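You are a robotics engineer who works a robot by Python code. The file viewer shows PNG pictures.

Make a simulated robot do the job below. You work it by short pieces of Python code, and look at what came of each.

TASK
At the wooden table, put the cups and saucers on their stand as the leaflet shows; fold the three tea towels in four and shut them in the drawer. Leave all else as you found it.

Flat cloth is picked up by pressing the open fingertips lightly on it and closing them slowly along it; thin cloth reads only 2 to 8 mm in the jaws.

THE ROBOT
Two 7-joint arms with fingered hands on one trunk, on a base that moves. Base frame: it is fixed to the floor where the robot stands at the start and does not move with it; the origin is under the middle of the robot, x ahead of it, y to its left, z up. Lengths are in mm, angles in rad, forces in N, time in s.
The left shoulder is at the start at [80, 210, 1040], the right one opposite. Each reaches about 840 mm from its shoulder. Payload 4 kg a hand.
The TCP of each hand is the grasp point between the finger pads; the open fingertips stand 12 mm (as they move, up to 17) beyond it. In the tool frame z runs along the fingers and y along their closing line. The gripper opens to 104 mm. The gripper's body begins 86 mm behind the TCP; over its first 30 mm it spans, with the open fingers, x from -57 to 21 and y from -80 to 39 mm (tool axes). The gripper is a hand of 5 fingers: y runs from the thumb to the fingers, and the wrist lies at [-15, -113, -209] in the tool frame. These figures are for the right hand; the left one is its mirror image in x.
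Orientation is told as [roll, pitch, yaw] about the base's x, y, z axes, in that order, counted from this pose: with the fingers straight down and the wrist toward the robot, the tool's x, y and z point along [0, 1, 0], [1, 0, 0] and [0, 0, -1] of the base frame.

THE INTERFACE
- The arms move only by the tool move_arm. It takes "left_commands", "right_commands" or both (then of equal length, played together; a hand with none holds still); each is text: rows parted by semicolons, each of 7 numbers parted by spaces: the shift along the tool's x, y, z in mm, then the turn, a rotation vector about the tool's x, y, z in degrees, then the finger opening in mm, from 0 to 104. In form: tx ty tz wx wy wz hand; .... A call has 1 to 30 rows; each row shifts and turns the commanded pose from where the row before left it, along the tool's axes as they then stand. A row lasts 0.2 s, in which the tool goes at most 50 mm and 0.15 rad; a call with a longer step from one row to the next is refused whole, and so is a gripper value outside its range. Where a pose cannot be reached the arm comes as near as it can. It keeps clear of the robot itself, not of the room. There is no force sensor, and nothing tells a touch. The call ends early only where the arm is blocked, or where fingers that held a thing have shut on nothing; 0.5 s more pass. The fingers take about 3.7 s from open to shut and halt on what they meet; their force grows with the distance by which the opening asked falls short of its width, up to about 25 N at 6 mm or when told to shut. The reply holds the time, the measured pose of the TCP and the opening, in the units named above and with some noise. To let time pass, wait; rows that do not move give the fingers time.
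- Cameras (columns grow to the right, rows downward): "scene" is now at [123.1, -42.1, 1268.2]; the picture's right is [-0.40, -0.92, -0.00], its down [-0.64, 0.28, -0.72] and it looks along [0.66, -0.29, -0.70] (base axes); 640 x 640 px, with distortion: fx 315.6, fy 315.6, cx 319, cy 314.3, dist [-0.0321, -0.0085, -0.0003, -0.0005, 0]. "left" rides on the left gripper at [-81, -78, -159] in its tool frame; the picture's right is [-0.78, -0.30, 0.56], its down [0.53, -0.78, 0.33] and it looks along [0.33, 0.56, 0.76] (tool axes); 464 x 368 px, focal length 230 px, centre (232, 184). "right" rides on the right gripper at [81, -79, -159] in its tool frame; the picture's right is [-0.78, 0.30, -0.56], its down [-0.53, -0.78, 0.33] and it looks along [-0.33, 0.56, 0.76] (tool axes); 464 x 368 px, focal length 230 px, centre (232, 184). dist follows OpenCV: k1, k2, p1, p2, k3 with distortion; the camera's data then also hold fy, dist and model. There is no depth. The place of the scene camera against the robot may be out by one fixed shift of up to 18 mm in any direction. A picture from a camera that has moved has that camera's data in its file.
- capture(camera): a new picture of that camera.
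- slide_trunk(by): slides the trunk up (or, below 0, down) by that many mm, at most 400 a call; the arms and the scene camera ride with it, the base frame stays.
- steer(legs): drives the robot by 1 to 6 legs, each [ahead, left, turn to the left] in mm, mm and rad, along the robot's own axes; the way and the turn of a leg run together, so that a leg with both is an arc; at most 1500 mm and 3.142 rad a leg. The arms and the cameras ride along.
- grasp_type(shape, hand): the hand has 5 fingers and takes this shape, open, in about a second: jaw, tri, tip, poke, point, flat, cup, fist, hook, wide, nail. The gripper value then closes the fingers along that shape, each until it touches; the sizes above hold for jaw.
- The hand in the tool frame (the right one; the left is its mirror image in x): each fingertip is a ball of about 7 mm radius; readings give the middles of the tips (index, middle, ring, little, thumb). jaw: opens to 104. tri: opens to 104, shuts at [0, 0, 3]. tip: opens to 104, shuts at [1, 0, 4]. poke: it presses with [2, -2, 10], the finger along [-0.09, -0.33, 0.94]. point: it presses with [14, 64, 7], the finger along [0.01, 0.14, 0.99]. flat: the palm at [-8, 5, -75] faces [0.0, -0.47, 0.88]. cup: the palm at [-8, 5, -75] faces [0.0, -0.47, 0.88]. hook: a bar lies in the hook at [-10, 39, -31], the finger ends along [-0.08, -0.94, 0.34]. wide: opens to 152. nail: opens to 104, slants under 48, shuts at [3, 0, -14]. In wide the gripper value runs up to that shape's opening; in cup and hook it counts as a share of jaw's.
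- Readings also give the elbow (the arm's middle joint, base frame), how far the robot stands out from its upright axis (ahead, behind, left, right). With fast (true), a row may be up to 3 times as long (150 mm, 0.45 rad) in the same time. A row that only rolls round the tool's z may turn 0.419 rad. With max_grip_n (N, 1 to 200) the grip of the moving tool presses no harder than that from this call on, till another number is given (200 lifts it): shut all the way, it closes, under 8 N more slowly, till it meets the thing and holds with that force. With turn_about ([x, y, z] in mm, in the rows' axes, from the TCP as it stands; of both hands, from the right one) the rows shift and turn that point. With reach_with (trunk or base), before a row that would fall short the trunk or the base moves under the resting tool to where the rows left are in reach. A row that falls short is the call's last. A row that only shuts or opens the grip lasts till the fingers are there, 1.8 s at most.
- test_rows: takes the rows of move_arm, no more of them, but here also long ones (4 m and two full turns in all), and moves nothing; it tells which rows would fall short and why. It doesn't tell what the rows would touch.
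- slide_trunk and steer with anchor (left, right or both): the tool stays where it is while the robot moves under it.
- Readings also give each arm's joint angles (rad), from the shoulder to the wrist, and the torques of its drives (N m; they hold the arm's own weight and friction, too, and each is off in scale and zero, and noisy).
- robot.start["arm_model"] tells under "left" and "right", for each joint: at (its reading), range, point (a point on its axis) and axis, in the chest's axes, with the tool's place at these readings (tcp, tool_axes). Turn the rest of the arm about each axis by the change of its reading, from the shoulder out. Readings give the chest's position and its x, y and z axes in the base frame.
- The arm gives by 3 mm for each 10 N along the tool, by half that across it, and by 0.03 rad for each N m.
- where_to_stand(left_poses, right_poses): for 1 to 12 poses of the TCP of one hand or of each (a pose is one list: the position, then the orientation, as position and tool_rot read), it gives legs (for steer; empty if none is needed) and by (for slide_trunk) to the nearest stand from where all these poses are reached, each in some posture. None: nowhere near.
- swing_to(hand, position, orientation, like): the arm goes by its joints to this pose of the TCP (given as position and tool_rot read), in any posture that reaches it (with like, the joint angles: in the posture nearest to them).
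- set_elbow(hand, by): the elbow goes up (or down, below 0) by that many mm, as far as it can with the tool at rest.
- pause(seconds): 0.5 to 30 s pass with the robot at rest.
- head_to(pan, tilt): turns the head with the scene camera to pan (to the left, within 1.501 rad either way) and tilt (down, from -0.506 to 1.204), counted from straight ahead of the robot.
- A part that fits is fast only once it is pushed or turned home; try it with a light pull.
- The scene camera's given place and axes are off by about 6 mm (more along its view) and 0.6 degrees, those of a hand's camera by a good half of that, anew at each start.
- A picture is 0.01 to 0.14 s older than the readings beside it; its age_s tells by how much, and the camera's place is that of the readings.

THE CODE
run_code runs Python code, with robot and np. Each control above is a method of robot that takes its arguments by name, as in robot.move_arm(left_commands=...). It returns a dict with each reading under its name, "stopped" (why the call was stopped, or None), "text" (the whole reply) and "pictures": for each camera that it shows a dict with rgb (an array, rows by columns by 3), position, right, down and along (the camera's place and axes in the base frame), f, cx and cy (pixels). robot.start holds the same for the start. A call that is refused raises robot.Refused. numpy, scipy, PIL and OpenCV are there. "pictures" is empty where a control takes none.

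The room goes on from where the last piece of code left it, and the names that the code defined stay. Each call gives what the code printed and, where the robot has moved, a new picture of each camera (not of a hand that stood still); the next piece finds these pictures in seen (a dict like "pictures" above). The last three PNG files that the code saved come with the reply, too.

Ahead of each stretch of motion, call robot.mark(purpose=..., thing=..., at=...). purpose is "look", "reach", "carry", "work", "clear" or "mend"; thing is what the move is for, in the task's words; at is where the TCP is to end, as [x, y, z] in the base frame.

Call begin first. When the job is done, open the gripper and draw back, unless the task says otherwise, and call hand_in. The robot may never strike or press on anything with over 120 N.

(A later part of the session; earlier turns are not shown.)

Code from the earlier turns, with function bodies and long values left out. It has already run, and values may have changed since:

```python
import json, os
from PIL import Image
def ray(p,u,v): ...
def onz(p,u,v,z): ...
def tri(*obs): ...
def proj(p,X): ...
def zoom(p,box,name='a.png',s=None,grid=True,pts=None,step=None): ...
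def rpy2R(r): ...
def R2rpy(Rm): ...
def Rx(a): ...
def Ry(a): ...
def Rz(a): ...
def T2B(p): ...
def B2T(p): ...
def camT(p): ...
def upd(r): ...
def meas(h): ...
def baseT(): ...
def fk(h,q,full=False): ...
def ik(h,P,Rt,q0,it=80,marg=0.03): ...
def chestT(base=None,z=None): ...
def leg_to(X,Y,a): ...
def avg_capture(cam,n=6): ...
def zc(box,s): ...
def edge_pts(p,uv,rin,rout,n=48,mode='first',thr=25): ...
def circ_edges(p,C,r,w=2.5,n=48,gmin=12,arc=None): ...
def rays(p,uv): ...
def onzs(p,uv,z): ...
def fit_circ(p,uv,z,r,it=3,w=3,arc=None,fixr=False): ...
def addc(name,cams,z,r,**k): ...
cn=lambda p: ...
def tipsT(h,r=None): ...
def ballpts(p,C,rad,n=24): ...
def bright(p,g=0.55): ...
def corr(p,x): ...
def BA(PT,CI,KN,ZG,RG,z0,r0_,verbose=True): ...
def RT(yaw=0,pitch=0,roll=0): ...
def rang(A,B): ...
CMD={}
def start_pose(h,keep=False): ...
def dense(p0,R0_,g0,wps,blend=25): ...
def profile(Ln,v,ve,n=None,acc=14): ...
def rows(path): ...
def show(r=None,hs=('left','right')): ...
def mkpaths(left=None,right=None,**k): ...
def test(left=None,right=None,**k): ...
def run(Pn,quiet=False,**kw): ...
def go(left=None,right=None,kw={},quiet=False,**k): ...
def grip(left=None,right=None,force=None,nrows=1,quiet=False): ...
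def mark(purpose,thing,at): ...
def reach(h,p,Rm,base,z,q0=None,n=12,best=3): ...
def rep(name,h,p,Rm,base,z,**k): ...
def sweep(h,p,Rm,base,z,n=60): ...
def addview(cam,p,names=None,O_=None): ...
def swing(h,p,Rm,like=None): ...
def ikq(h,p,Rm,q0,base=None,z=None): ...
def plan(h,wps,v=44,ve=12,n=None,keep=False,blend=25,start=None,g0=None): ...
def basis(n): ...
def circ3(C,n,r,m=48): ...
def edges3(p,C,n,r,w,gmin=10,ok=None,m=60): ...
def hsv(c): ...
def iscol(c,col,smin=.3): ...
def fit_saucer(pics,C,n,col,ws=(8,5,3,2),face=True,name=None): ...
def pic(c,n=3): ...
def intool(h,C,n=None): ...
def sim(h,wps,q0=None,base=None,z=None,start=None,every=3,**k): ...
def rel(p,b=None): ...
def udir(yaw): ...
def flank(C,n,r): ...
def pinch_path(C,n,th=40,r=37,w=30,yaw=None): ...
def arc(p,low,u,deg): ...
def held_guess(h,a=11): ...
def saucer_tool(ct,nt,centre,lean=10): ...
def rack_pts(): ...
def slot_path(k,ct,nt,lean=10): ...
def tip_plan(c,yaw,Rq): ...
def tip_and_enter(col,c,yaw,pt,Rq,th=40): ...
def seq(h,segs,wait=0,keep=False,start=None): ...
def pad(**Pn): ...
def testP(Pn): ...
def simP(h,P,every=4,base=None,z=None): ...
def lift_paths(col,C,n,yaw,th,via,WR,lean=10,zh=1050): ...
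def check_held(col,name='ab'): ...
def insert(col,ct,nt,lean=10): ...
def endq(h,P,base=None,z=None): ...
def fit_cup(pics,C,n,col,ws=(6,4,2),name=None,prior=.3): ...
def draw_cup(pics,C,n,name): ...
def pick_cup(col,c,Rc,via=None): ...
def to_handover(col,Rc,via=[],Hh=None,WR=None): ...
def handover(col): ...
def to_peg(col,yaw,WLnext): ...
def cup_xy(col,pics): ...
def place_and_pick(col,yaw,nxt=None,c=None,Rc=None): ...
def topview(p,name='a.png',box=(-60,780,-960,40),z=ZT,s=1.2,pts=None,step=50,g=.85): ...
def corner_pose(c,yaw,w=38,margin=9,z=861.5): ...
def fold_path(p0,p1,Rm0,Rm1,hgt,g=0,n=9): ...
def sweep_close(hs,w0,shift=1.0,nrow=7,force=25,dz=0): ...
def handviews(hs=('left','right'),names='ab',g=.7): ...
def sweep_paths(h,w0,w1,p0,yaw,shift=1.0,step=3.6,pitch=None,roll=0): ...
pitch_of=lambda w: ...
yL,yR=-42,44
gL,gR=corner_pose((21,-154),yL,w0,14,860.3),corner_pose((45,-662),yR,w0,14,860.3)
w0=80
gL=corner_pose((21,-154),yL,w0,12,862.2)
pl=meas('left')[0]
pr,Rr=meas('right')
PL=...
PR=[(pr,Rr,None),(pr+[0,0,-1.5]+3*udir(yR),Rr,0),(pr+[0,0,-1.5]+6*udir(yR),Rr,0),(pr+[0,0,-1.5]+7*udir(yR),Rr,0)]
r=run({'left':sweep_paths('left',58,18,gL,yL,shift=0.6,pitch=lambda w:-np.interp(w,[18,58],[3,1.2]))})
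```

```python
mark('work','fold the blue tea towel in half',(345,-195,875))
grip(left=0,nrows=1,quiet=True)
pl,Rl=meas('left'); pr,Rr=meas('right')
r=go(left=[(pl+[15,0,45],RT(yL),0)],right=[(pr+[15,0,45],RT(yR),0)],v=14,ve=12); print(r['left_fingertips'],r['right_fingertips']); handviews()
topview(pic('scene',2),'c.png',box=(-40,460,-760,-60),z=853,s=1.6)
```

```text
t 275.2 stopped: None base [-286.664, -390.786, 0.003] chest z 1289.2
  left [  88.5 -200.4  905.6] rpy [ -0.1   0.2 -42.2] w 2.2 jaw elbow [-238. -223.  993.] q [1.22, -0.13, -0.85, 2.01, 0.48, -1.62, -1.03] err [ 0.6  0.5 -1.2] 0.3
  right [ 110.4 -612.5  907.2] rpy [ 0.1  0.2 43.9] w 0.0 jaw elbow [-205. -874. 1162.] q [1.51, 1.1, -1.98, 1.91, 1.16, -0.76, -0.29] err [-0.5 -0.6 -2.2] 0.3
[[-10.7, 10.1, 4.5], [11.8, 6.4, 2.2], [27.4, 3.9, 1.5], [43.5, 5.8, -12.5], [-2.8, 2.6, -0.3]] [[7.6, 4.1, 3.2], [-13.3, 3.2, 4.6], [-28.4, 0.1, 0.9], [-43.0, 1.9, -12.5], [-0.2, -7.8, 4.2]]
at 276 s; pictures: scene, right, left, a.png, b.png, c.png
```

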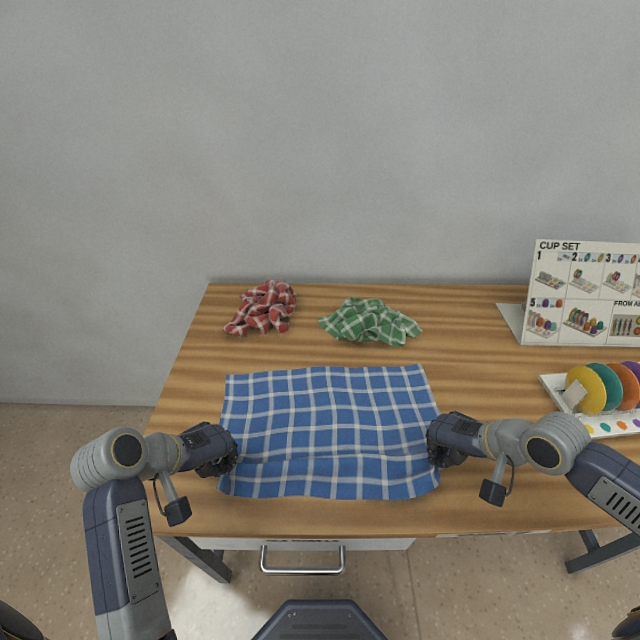

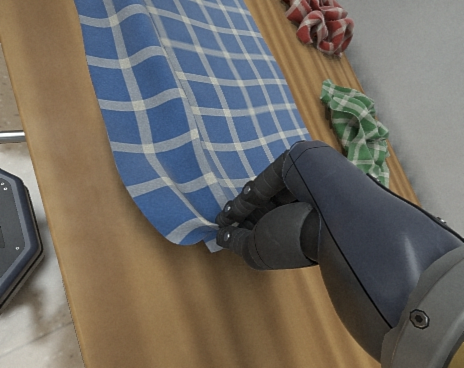

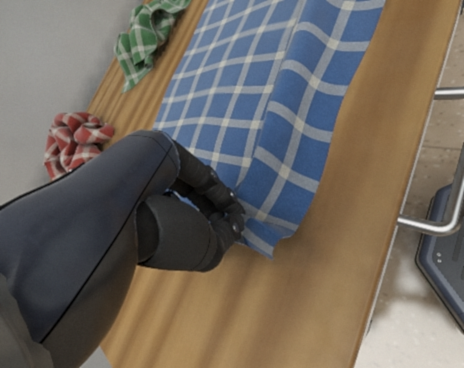

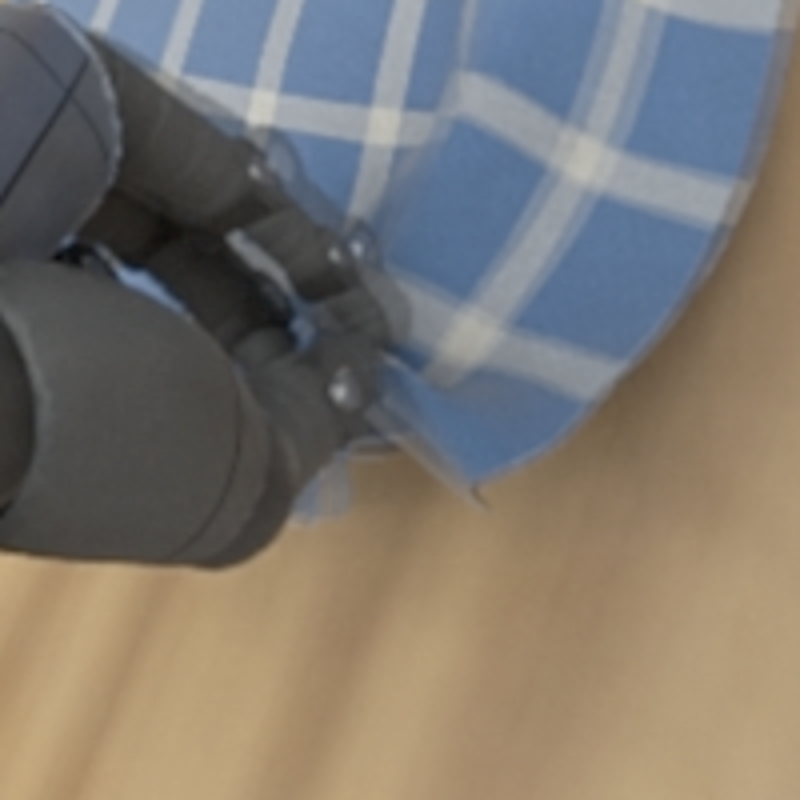

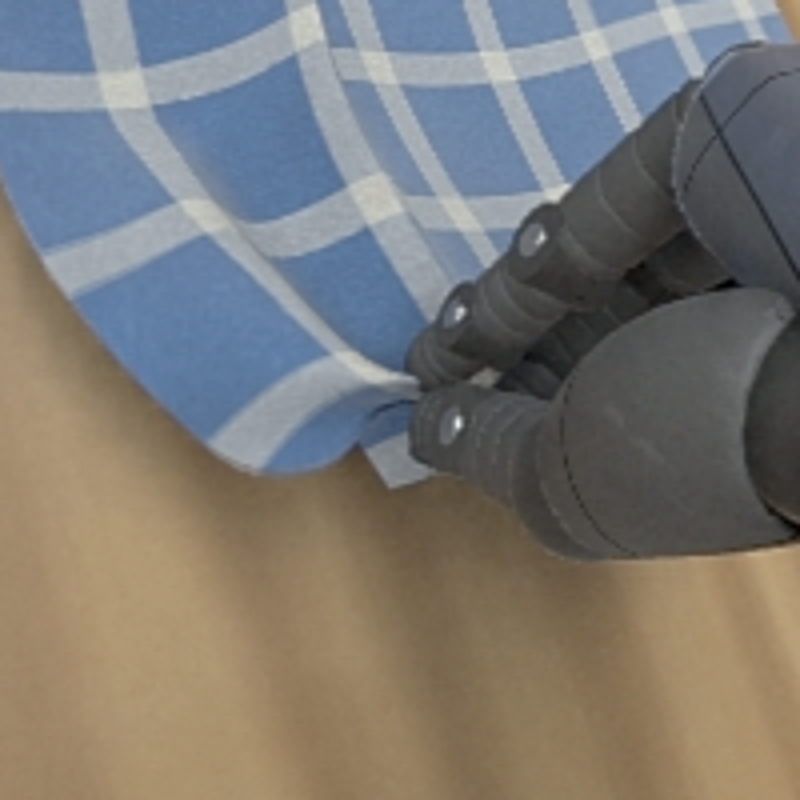

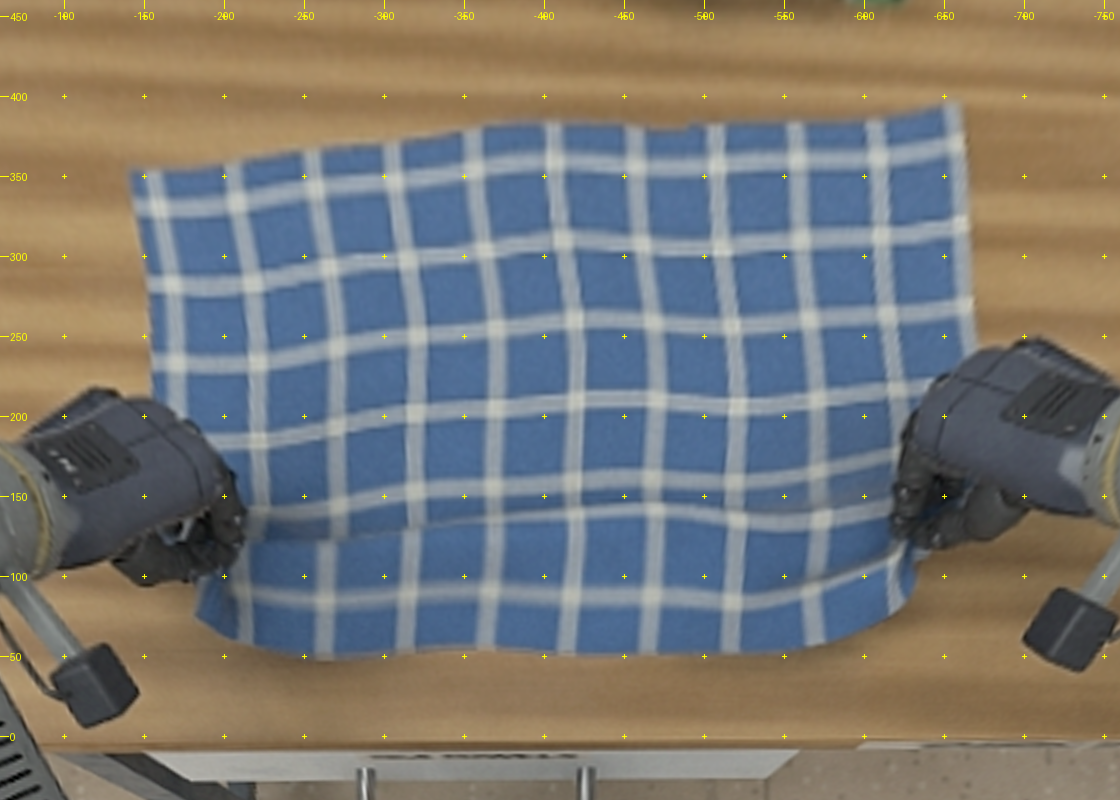

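```python
r=upd(robot.capture(camera='left')); print(r.get('left_fingertips'),r.get('time_s'))
Q={c:pic(c,1) for c in ('scene','left','right')}
zoom(bright(Q['left'],.7),(150,0,420,300),'a.png',s=4); zoom(bright(Q['right'],.7),(60,0,330,300),'b.png',s=4); zoom(bright(Q['scene'],.8),(190,400,480,520),'c.png',s=5)
```

```text
None None
at 276 s; pictures: a.png, b.png, c.png
```

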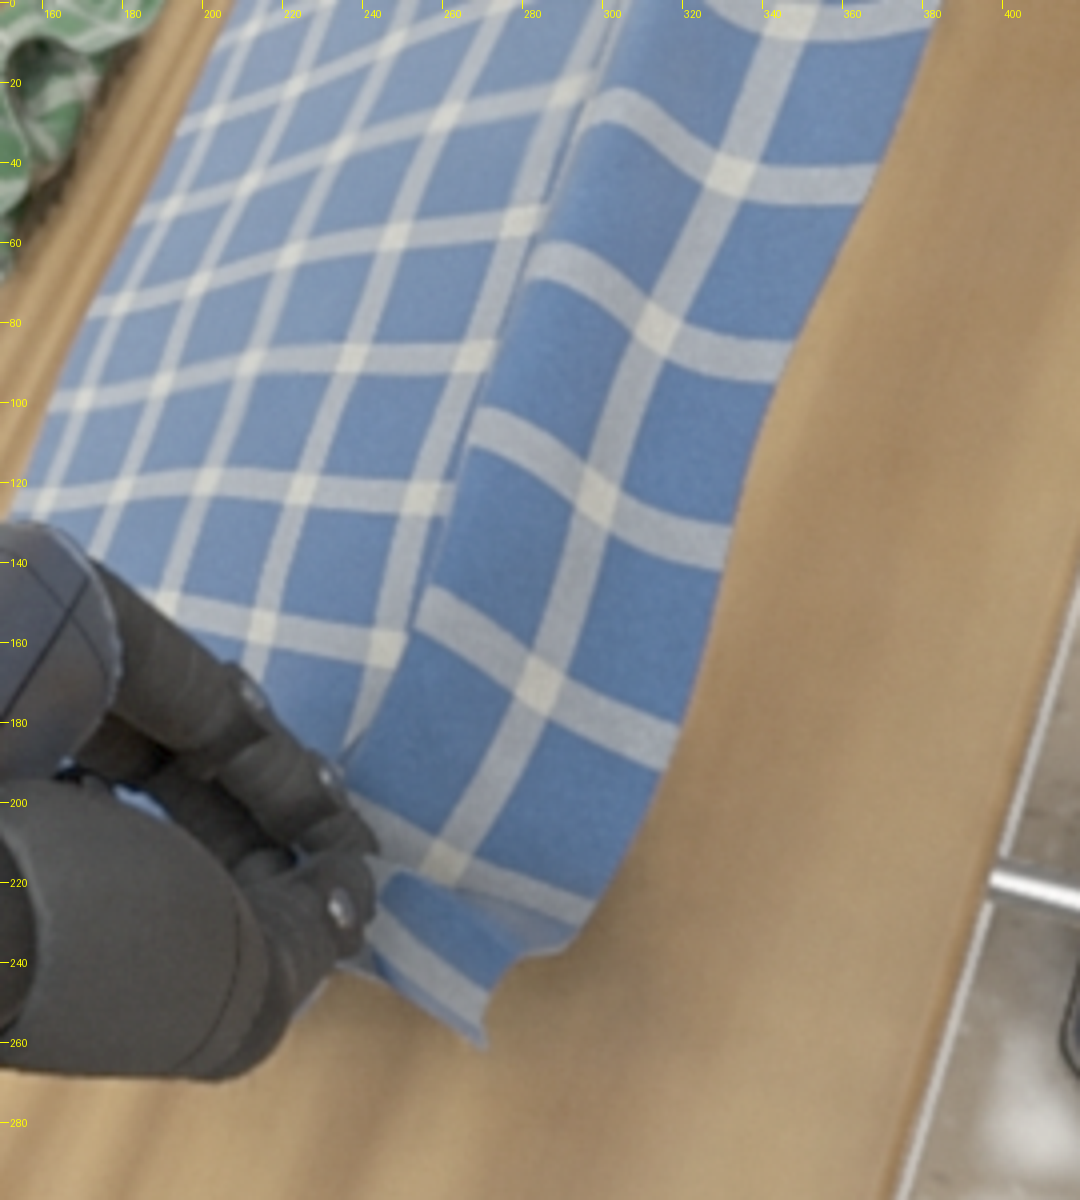

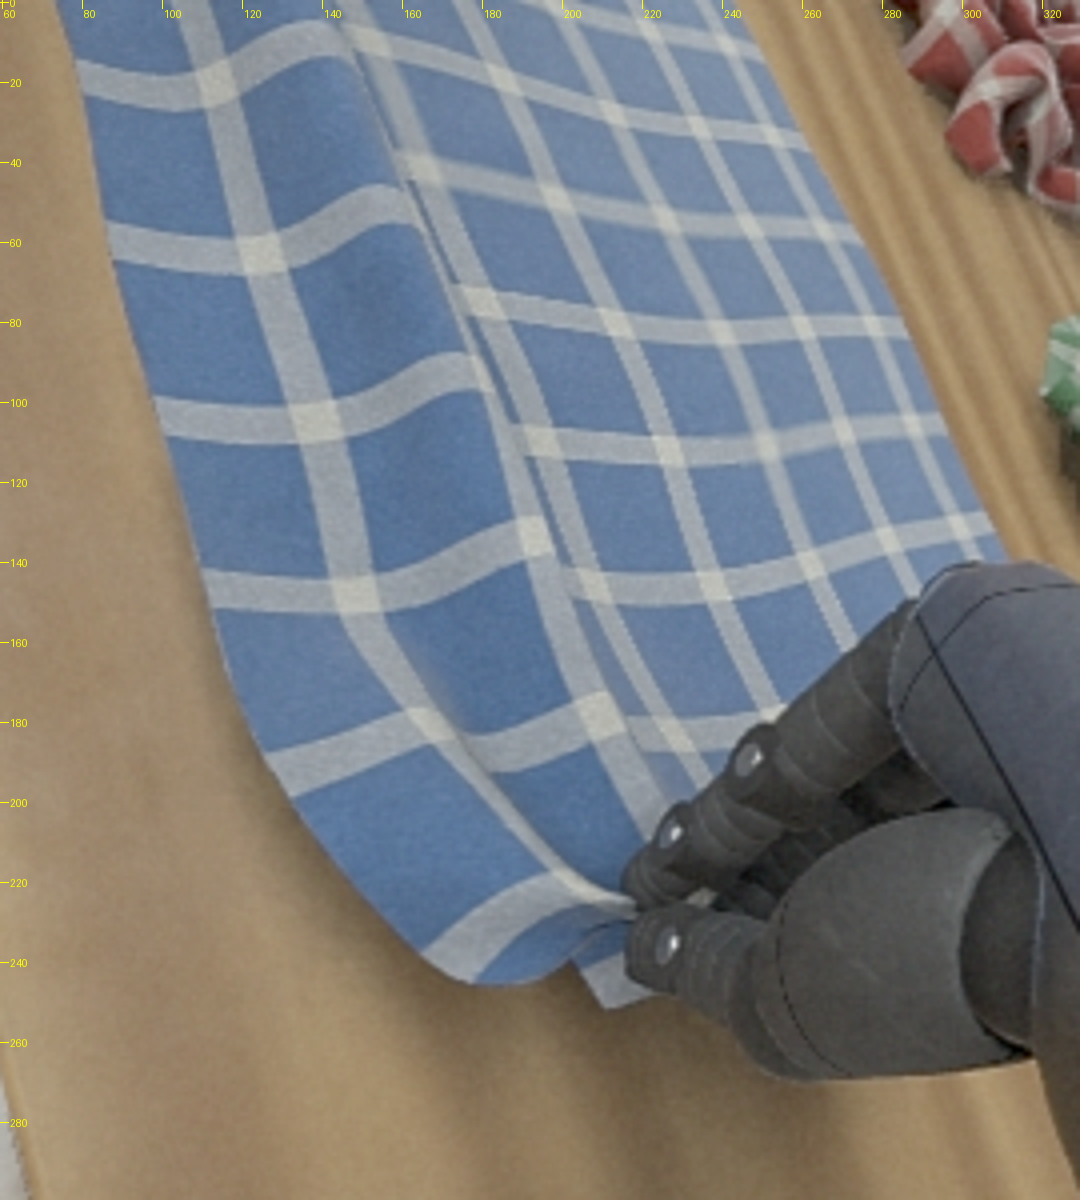

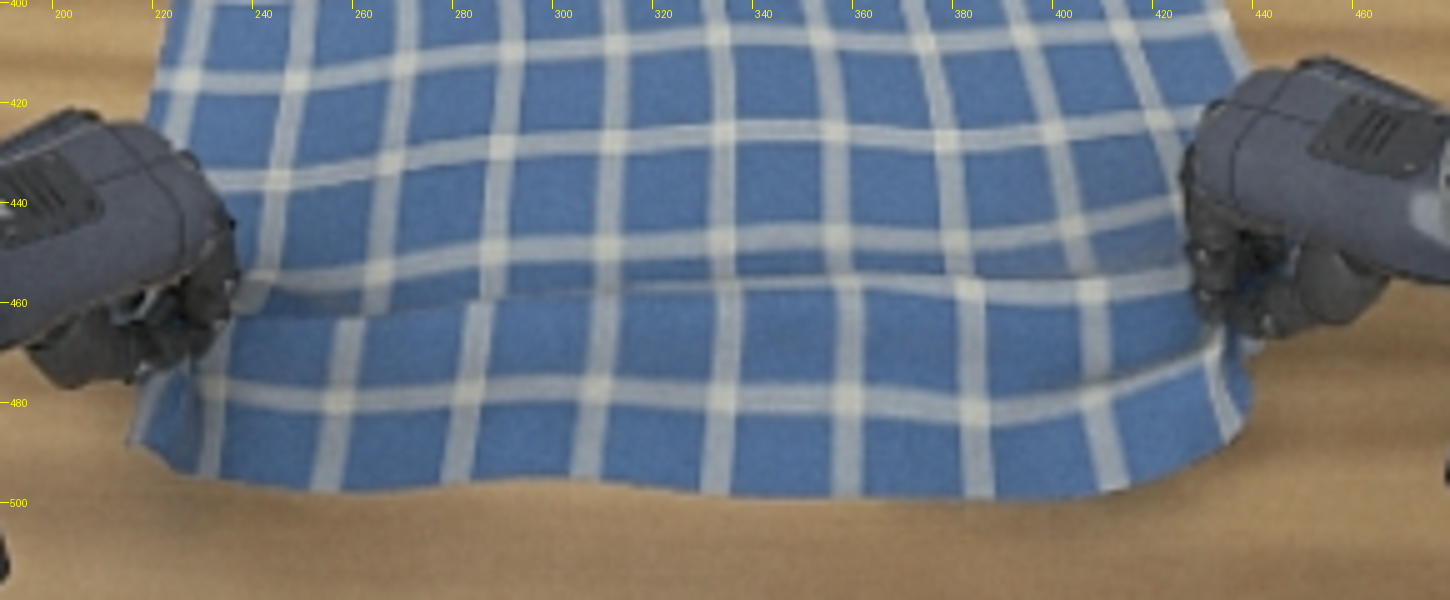

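```python
r=go(left=[((105,-193,945),RT(yL,0),0),((175,-191,972),Ry(12)@RT(yL),0)],right=[((127,-617,945),RT(yR,0),0),((197,-616,972),Ry(12)@RT(yR),0)],v=20,ve=10,blend=15,kw=dict(max_grip_n=14)); print(r['left_fingertips'],r['right_fingertips'])
Q={c:pic(c,1) for c in ('scene','left','right')}
zoom(bright(Q['left'],.7),(150,0,420,300),'a.png',s=3); zoom(bright(Q['right'],.7),(60,0,330,300),'b.png',s=3); zoom(bright(Q['scene'],.8),(190,340,480,500),'c.png',s=4)
```

```text
t 278.7 stopped: None base [-286.664, -390.786, 0.003] chest z 1289.8
  left [ 174.5 -191.2  972. ] rpy [ -8.    8.5 -42.7] w 0.0 jaw elbow [-111.  -47. 1039.] q [0.86, 0.62, -0.88, 1.68, 0.89, -1.67, -0.4] err [-0.5 -0.2  0. ] 0.4
  right [ 196.6 -616.1  970.8] rpy [ 8.5  8.4 44.8] w 0.0 jaw elbow [ -87. -865. 1206.] q [1.09, 1.28, -1.64, 1.56, 1.57, -1.06, -0.32] err [-0.4 -0.1 -1.2] 0.3
[[-7.3, 12.8, 6.5], [10.7, 6.2, 3.8], [27.0, 1.0, 1.5], [41.9, 2.9, -12.3], [-1.4, 3.3, 0.0]] [[2.0, 2.4, 4.5], [-10.8, 6.1, 7.0], [-28.4, 0.1, 0.9], [-43.0, 1.9, -12.5], [-4.1, -6.6, 4.8]]
at 279 s; pictures: scene, right, left, a.png, b.png, c.png
```

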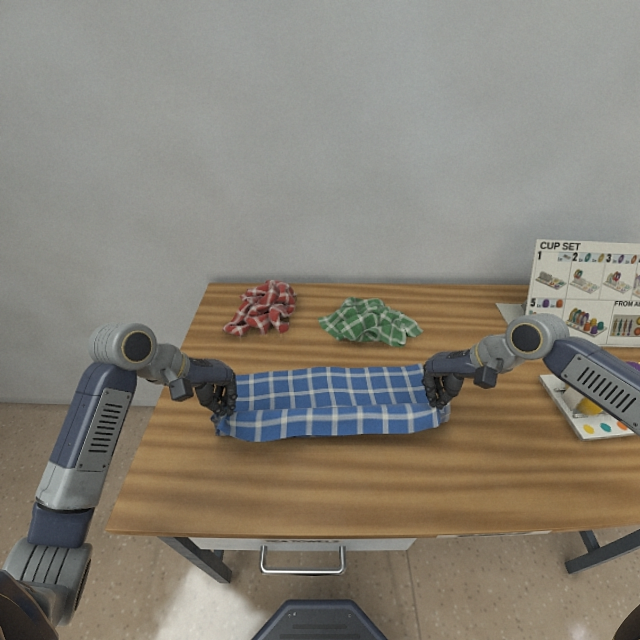

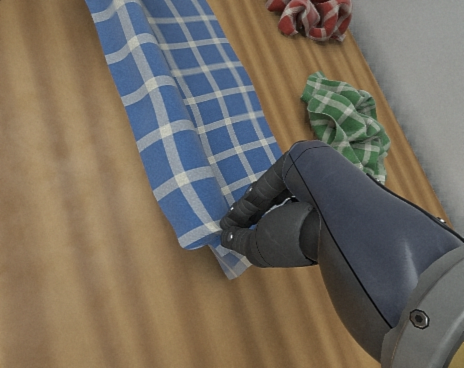

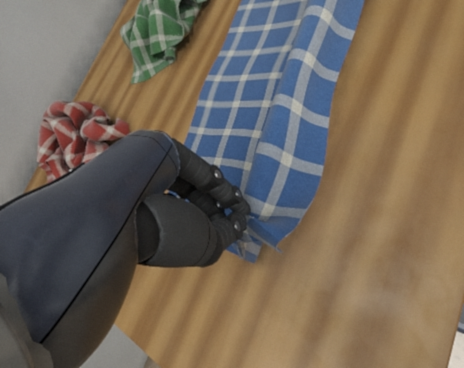

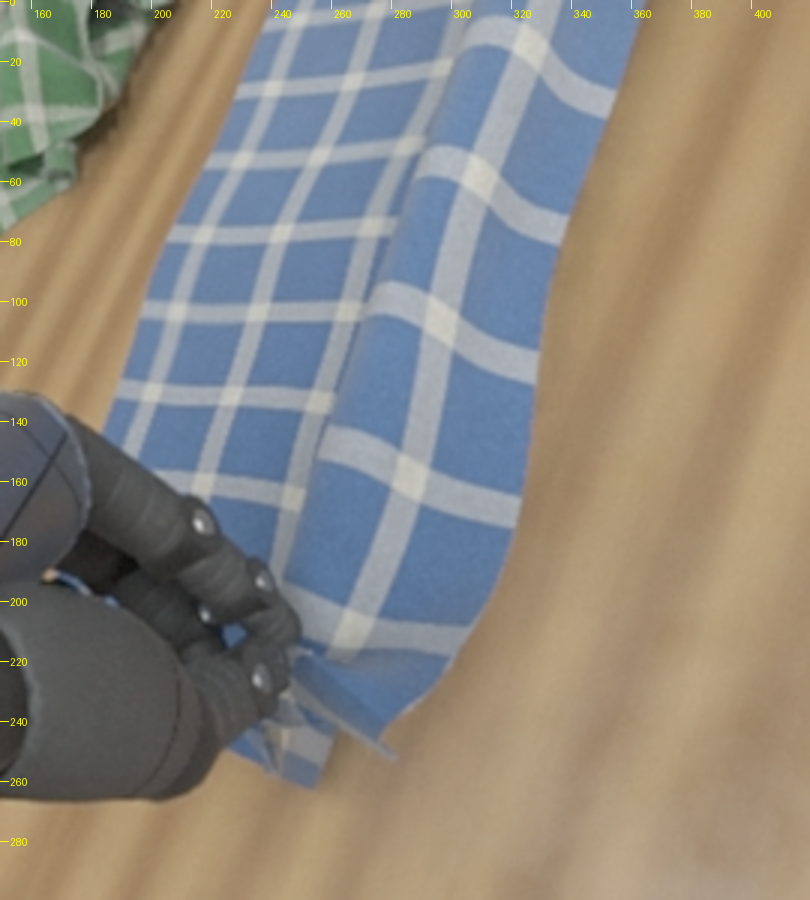

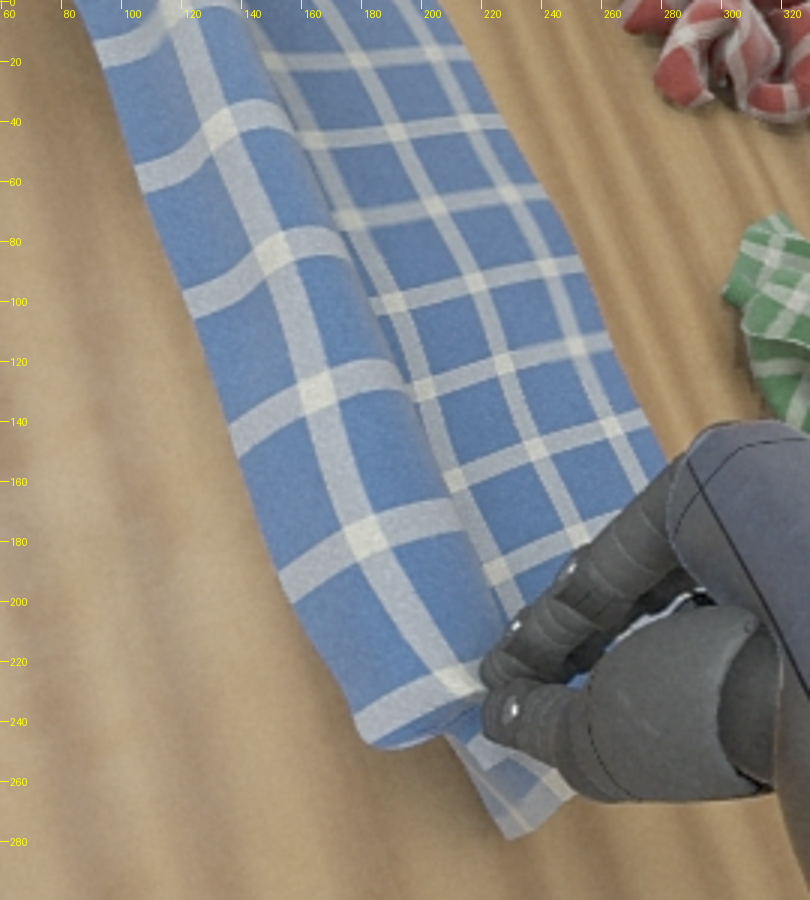

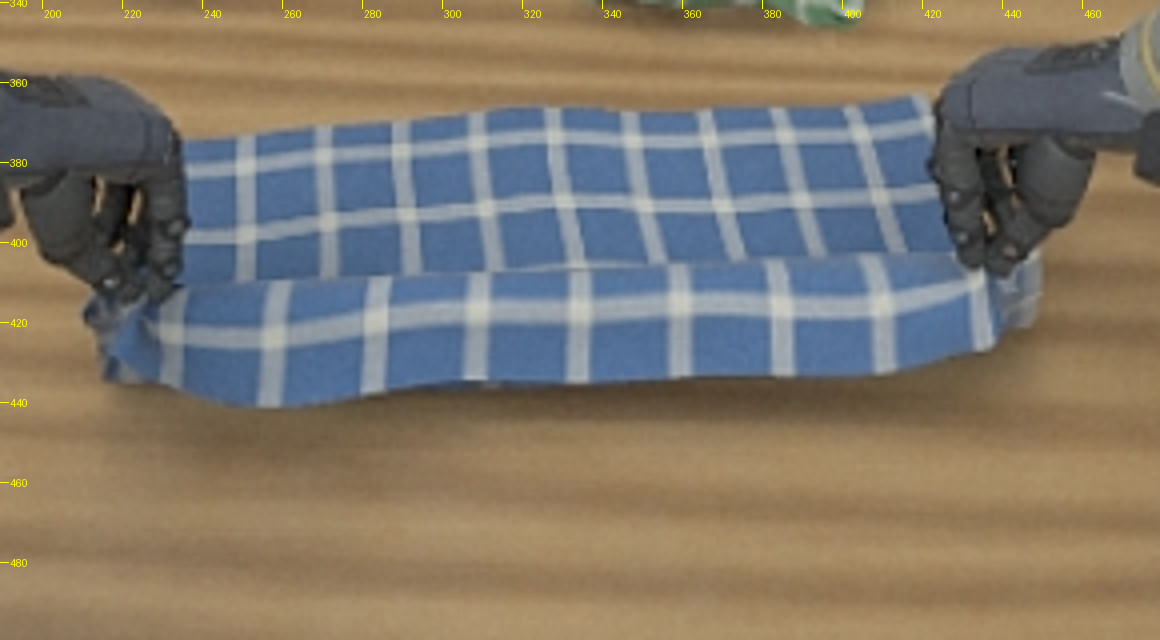

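```python
for nm_,a,b_ in [('x115',(286,158),(258,423)),('e115',(321,170),(257.5,441)),('x165',(296,107),(283.5,420)),('e165',(327.5,122),(282.5,438)),('x215',(309,59),(309,418)),('e215',(336.5,76),(309,435)),('x265',(325,13),(334,417)),('e265',(352.5,33),(334.5,435))]:
    print(nm_,*tri((Q['left'],*a),(Q['scene'],*b_)))
print(onz(Q['left'],252,262,860),onz(Q['right'],230,278,860))
```

```text
x115 [ 165.3 -264.   944.2] [0.0, 0.0]
e115 [ 135.6 -265.6  929.4] [0.3, 0.3]
x165 [ 172.8 -314.1  945.2] [0.9, 0.9]
e165 [ 144.4 -313.6  927.1] [1.1, 1.1]
x215 [ 176.9 -364.8  947.6] [1.4, 1.4]
e215 [ 151.9 -365.3  925.7] [1.1, 1.1]
x265 [ 177.3 -414.5  951.5] [1.5, 1.5]
e265 [ 151.6 -415.8  926.9] [1.1, 1.1]
[ 185.4 -156.8  860. ] [ 219.9 -677.8  860. ]
at 279 s; pictures: none, as the robot has not moved
```

```python
RL1,RR1=Ry(15)@RT(yL),Ry(15)@RT(yR)
WL=[((245,-190,955),RL1,0),((290,-189,915),RL1,0),((303,-189,882),RL1,0)]; WR=[((290,-612,955),RR1,0),((340,-610,915),RR1,0),((355,-609,882),RR1,0)]
Pn=mkpaths(WL,WR,v=22,ve=8,blend=15)
if testP(Pn):
    r=run(Pn); print(r['left_fingertips'],r['right_fingertips'])
    Q={c:pic(c,1) for c in ('scene','left','right')}
    topview(Q['scene'],'c.png',box=(100,460,-760,-60),z=858,s=1.7)
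```

```text
11 rows: every row is in reach
t 283.3 stopped: None base [-286.664, -390.786, 0.003] chest z 1289.1
  left [ 302.3 -188.5  882. ] rpy [-10.3  11.  -43.2] w 0.0 jaw elbow [ -17.  -66. 1086.] q [0.48, 0.88, -0.78, 0.87, 0.98, -1.31, -0.65] err [-0.7  0.5  0. ] 0.3
  right [ 355.6 -608.8  883.2] rpy [10.2 10.8 45.1] w 0.0 jaw elbow [  46. -725. 1180.] q [0.39, 1.21, -1.4, 0.4, 1.74, -1.1, -0.86] err [0.6 0.2 1.2] 0.4
[[-7.3, 12.8, 6.5], [10.7, 6.2, 3.8], [27.1, -0.2, 1.1], [41.9, 2.9, -12.3], [-2.6, 3.6, -0.1]] [[2.0, 2.4, 4.5], [-10.8, 6.1, 7.0], [-28.4, 0.1, 0.9], [-43.0, 1.9, -12.5], [-4.1, -6.6, 4.8]]
at 283 s; pictures: scene, right, left, c.png
```

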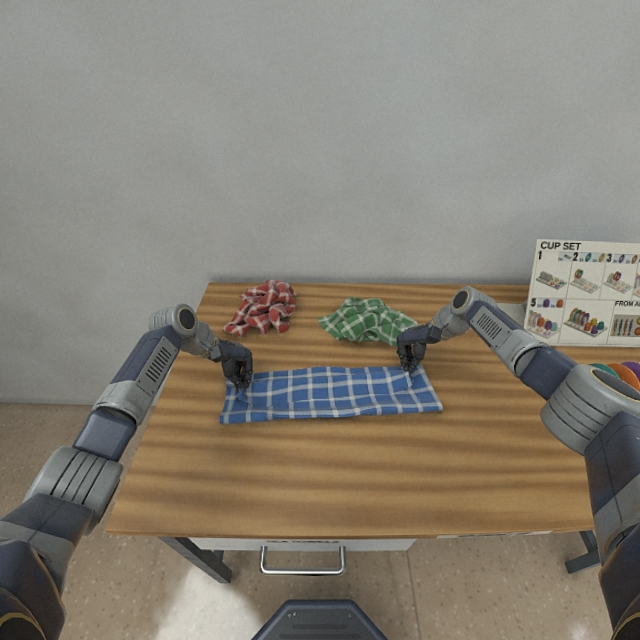

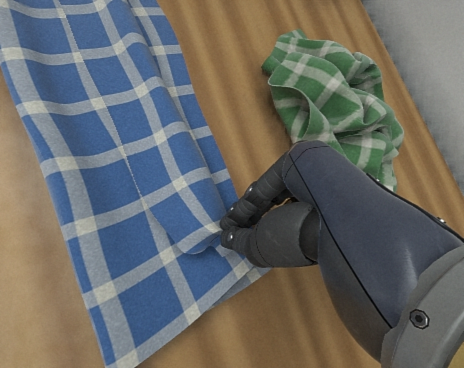

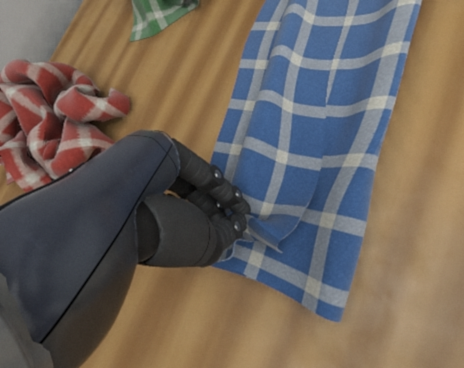

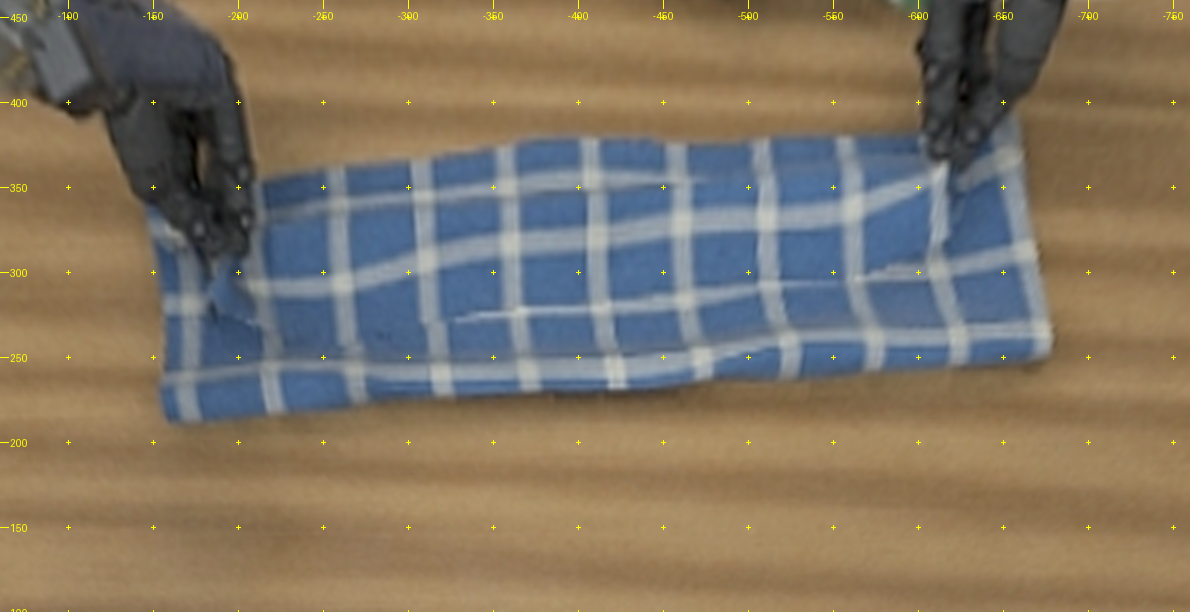

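```python
mark('clear','blue tea towel',(290,-150,960))
grip(left=28,right=28,nrows=2,quiet=True)
pl,pr=meas('left')[0],meas('right')[0]
r=go(left=[(pl+[0,8,35],RL1,28),(pl+[-30,45,85],RT(-50),45)],right=[(pr+[0,-8,35],RR1,28),(pr+[-30,-45,85],RT(50),45)],v=26,blend=12)
Q={c:pic(c,1) for c in ('scene','left','right')}
topview(Q['scene'],'c.png',box=(100,460,-760,-60),z=858,s=1.7)
```

```text
t 286.4 stopped: None base [-286.664, -390.786, 0.003] chest z 1289.4
  left [ 272.8 -144.3  967. ] rpy [  0.3   0.1 -49.7] w 44.6 jaw elbow [ -72.  -31. 1066.] q [0.77, 0.78, -0.78, 1.33, 1.01, -1.44, -0.79] err [ 0.4 -0.7  0.3] 0.4
  right [ 325.  -653.6  968.1] rpy [ 0.2  0.1 49.9] w 45.2 jaw elbow [ -30. -826. 1194.] q [0.84, 1.25, -1.46, 1.04, 1.7, -1.02, -0.83] err [-0.8  0.3 -0.1] 0.3
at 286 s; pictures: scene, right, left, c.png
```

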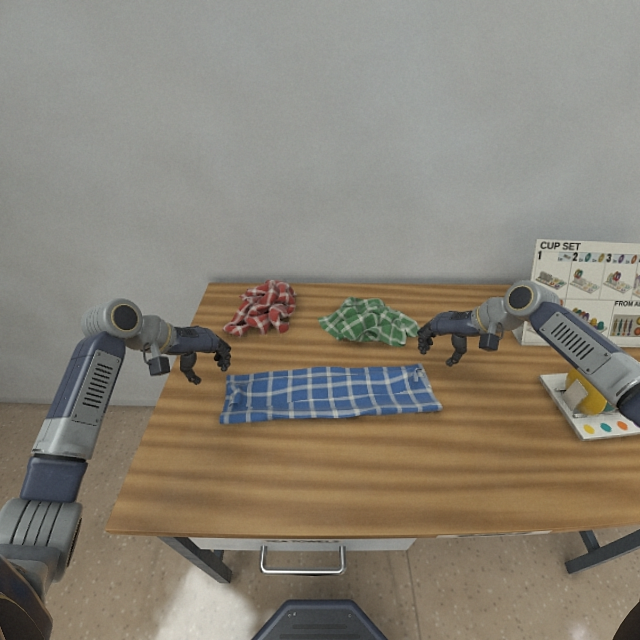

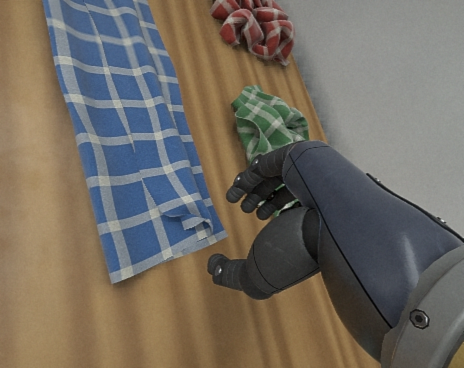

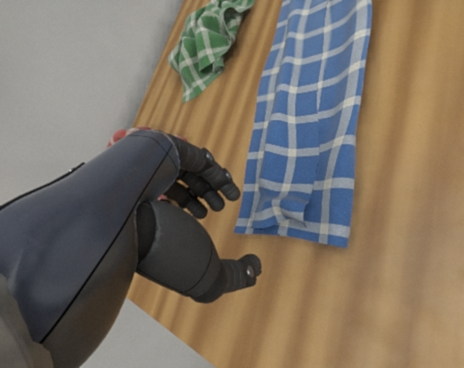

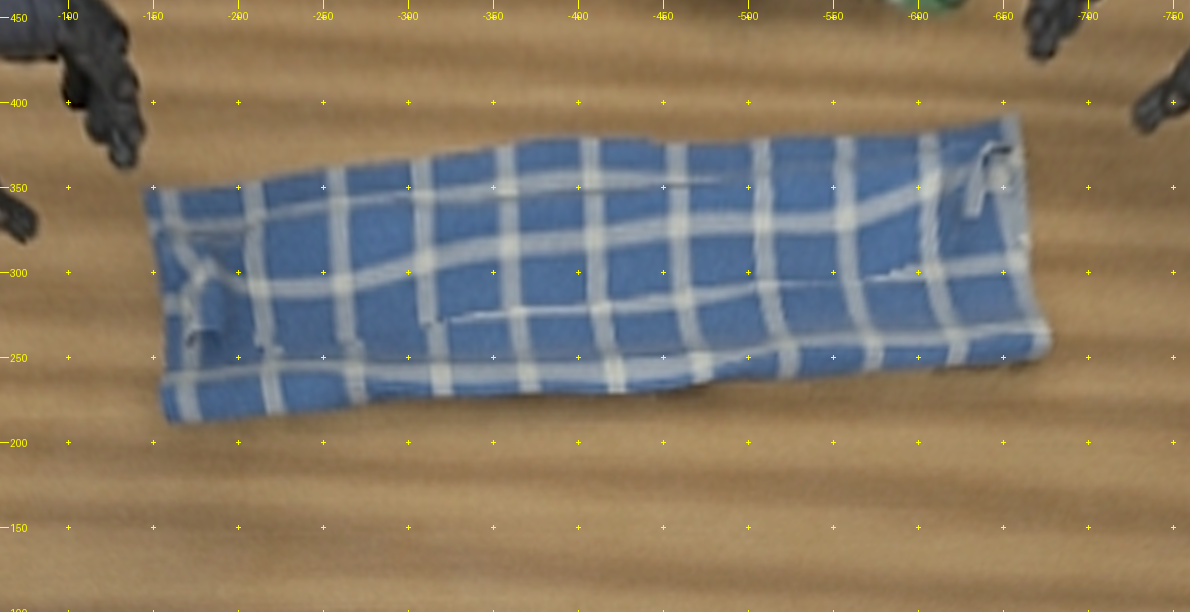

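```python
Q={c:pic(c,4) for c in ('scene','left','right')}
zoom(bright(Q['left'],.75),(225,130,365,260),'a.png',s=8); zoom(bright(Q['right'],.75),(90,160,240,295),'b.png',s=8)
im=Image.new('RGB',(1200,700)); zoom(bright(Q['scene'],.75),(212,365,272,435),'t1.png',s=10); zoom(bright(Q['scene'],.75),(390,355,450,425),'t2.png',s=10)
im.paste(Image.open('t1.png'),(0,0)); im.paste(Image.open('t2.png'),(600,0)); os.remove('t1.png'); os.remove('t2.png'); im.save('c.png')
```

```text
at 286 s; pictures: a.png, b.png, c.png
```

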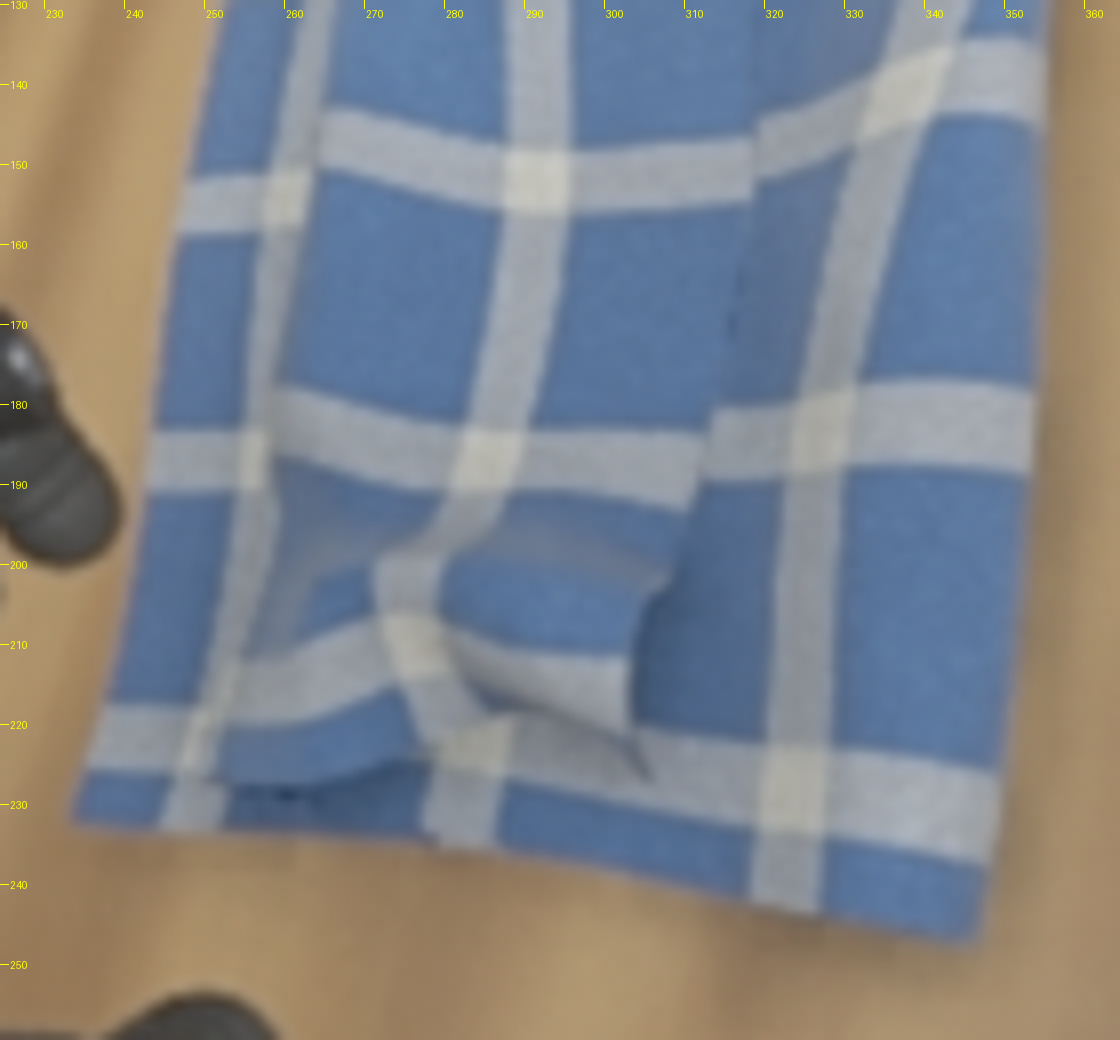

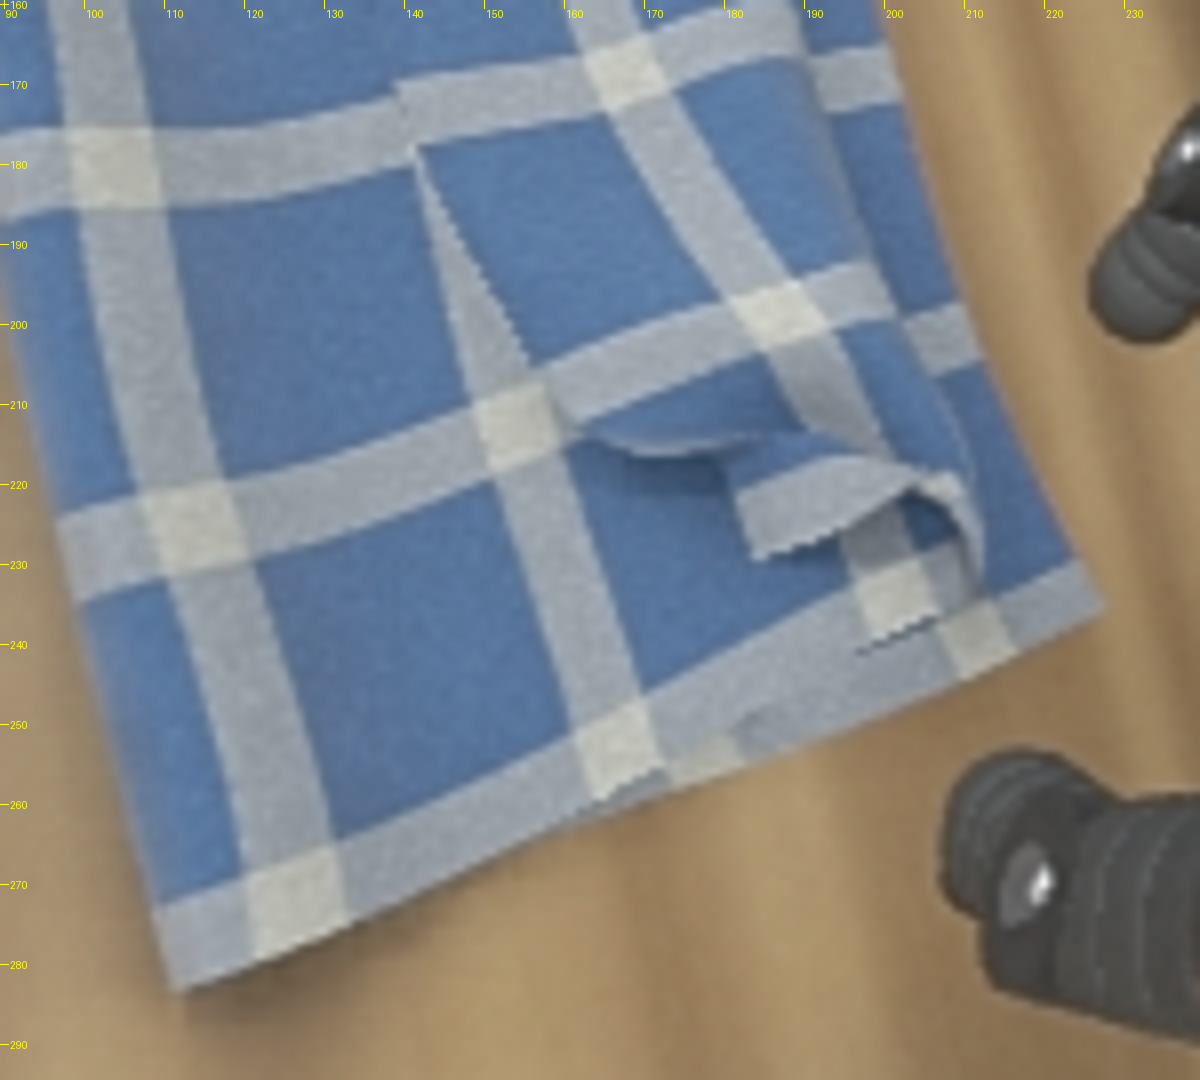

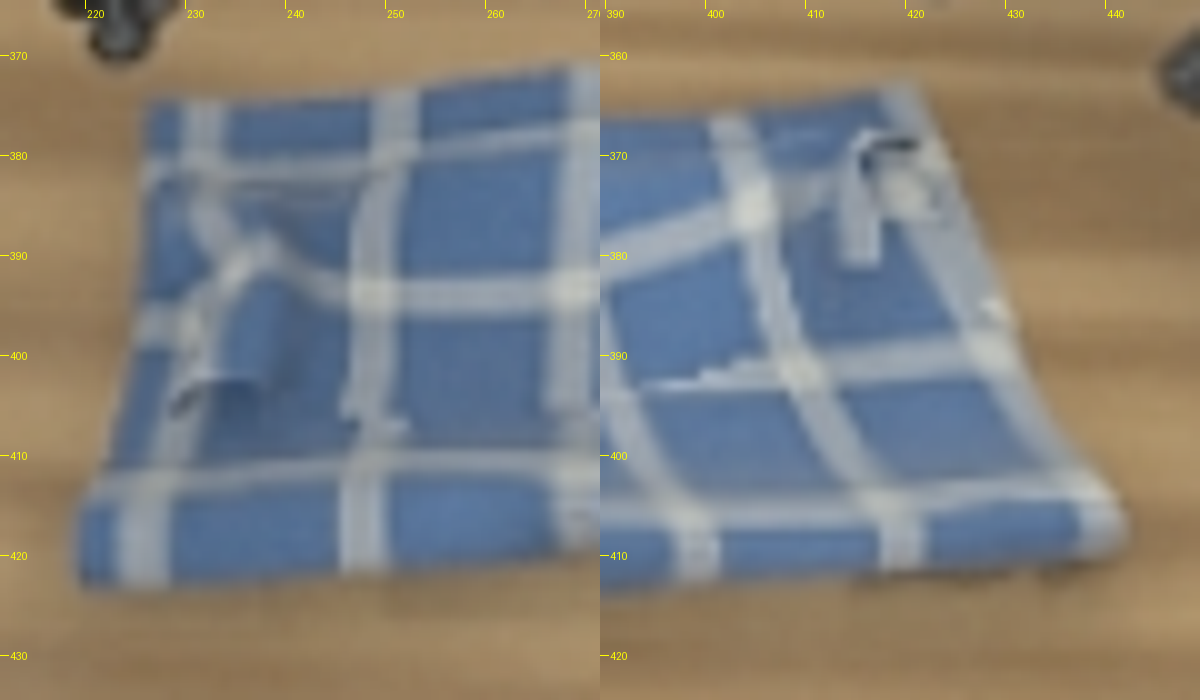

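```python
import time
Q={c:pic(c,4) for c in ('scene','left','right')}
topview(Q['scene'],'a.png',box=(100,760,-800,0),z=855,s=1.3)
zoom(bright(Q['left'],.75),(180,120,420,330),'b.png',s=4)
zoom(bright(Q['right'],.75),(60,120,300,330),'c.png',s=4)
```

```text
at 286 s; pictures: a.png, b.png, c.png
```

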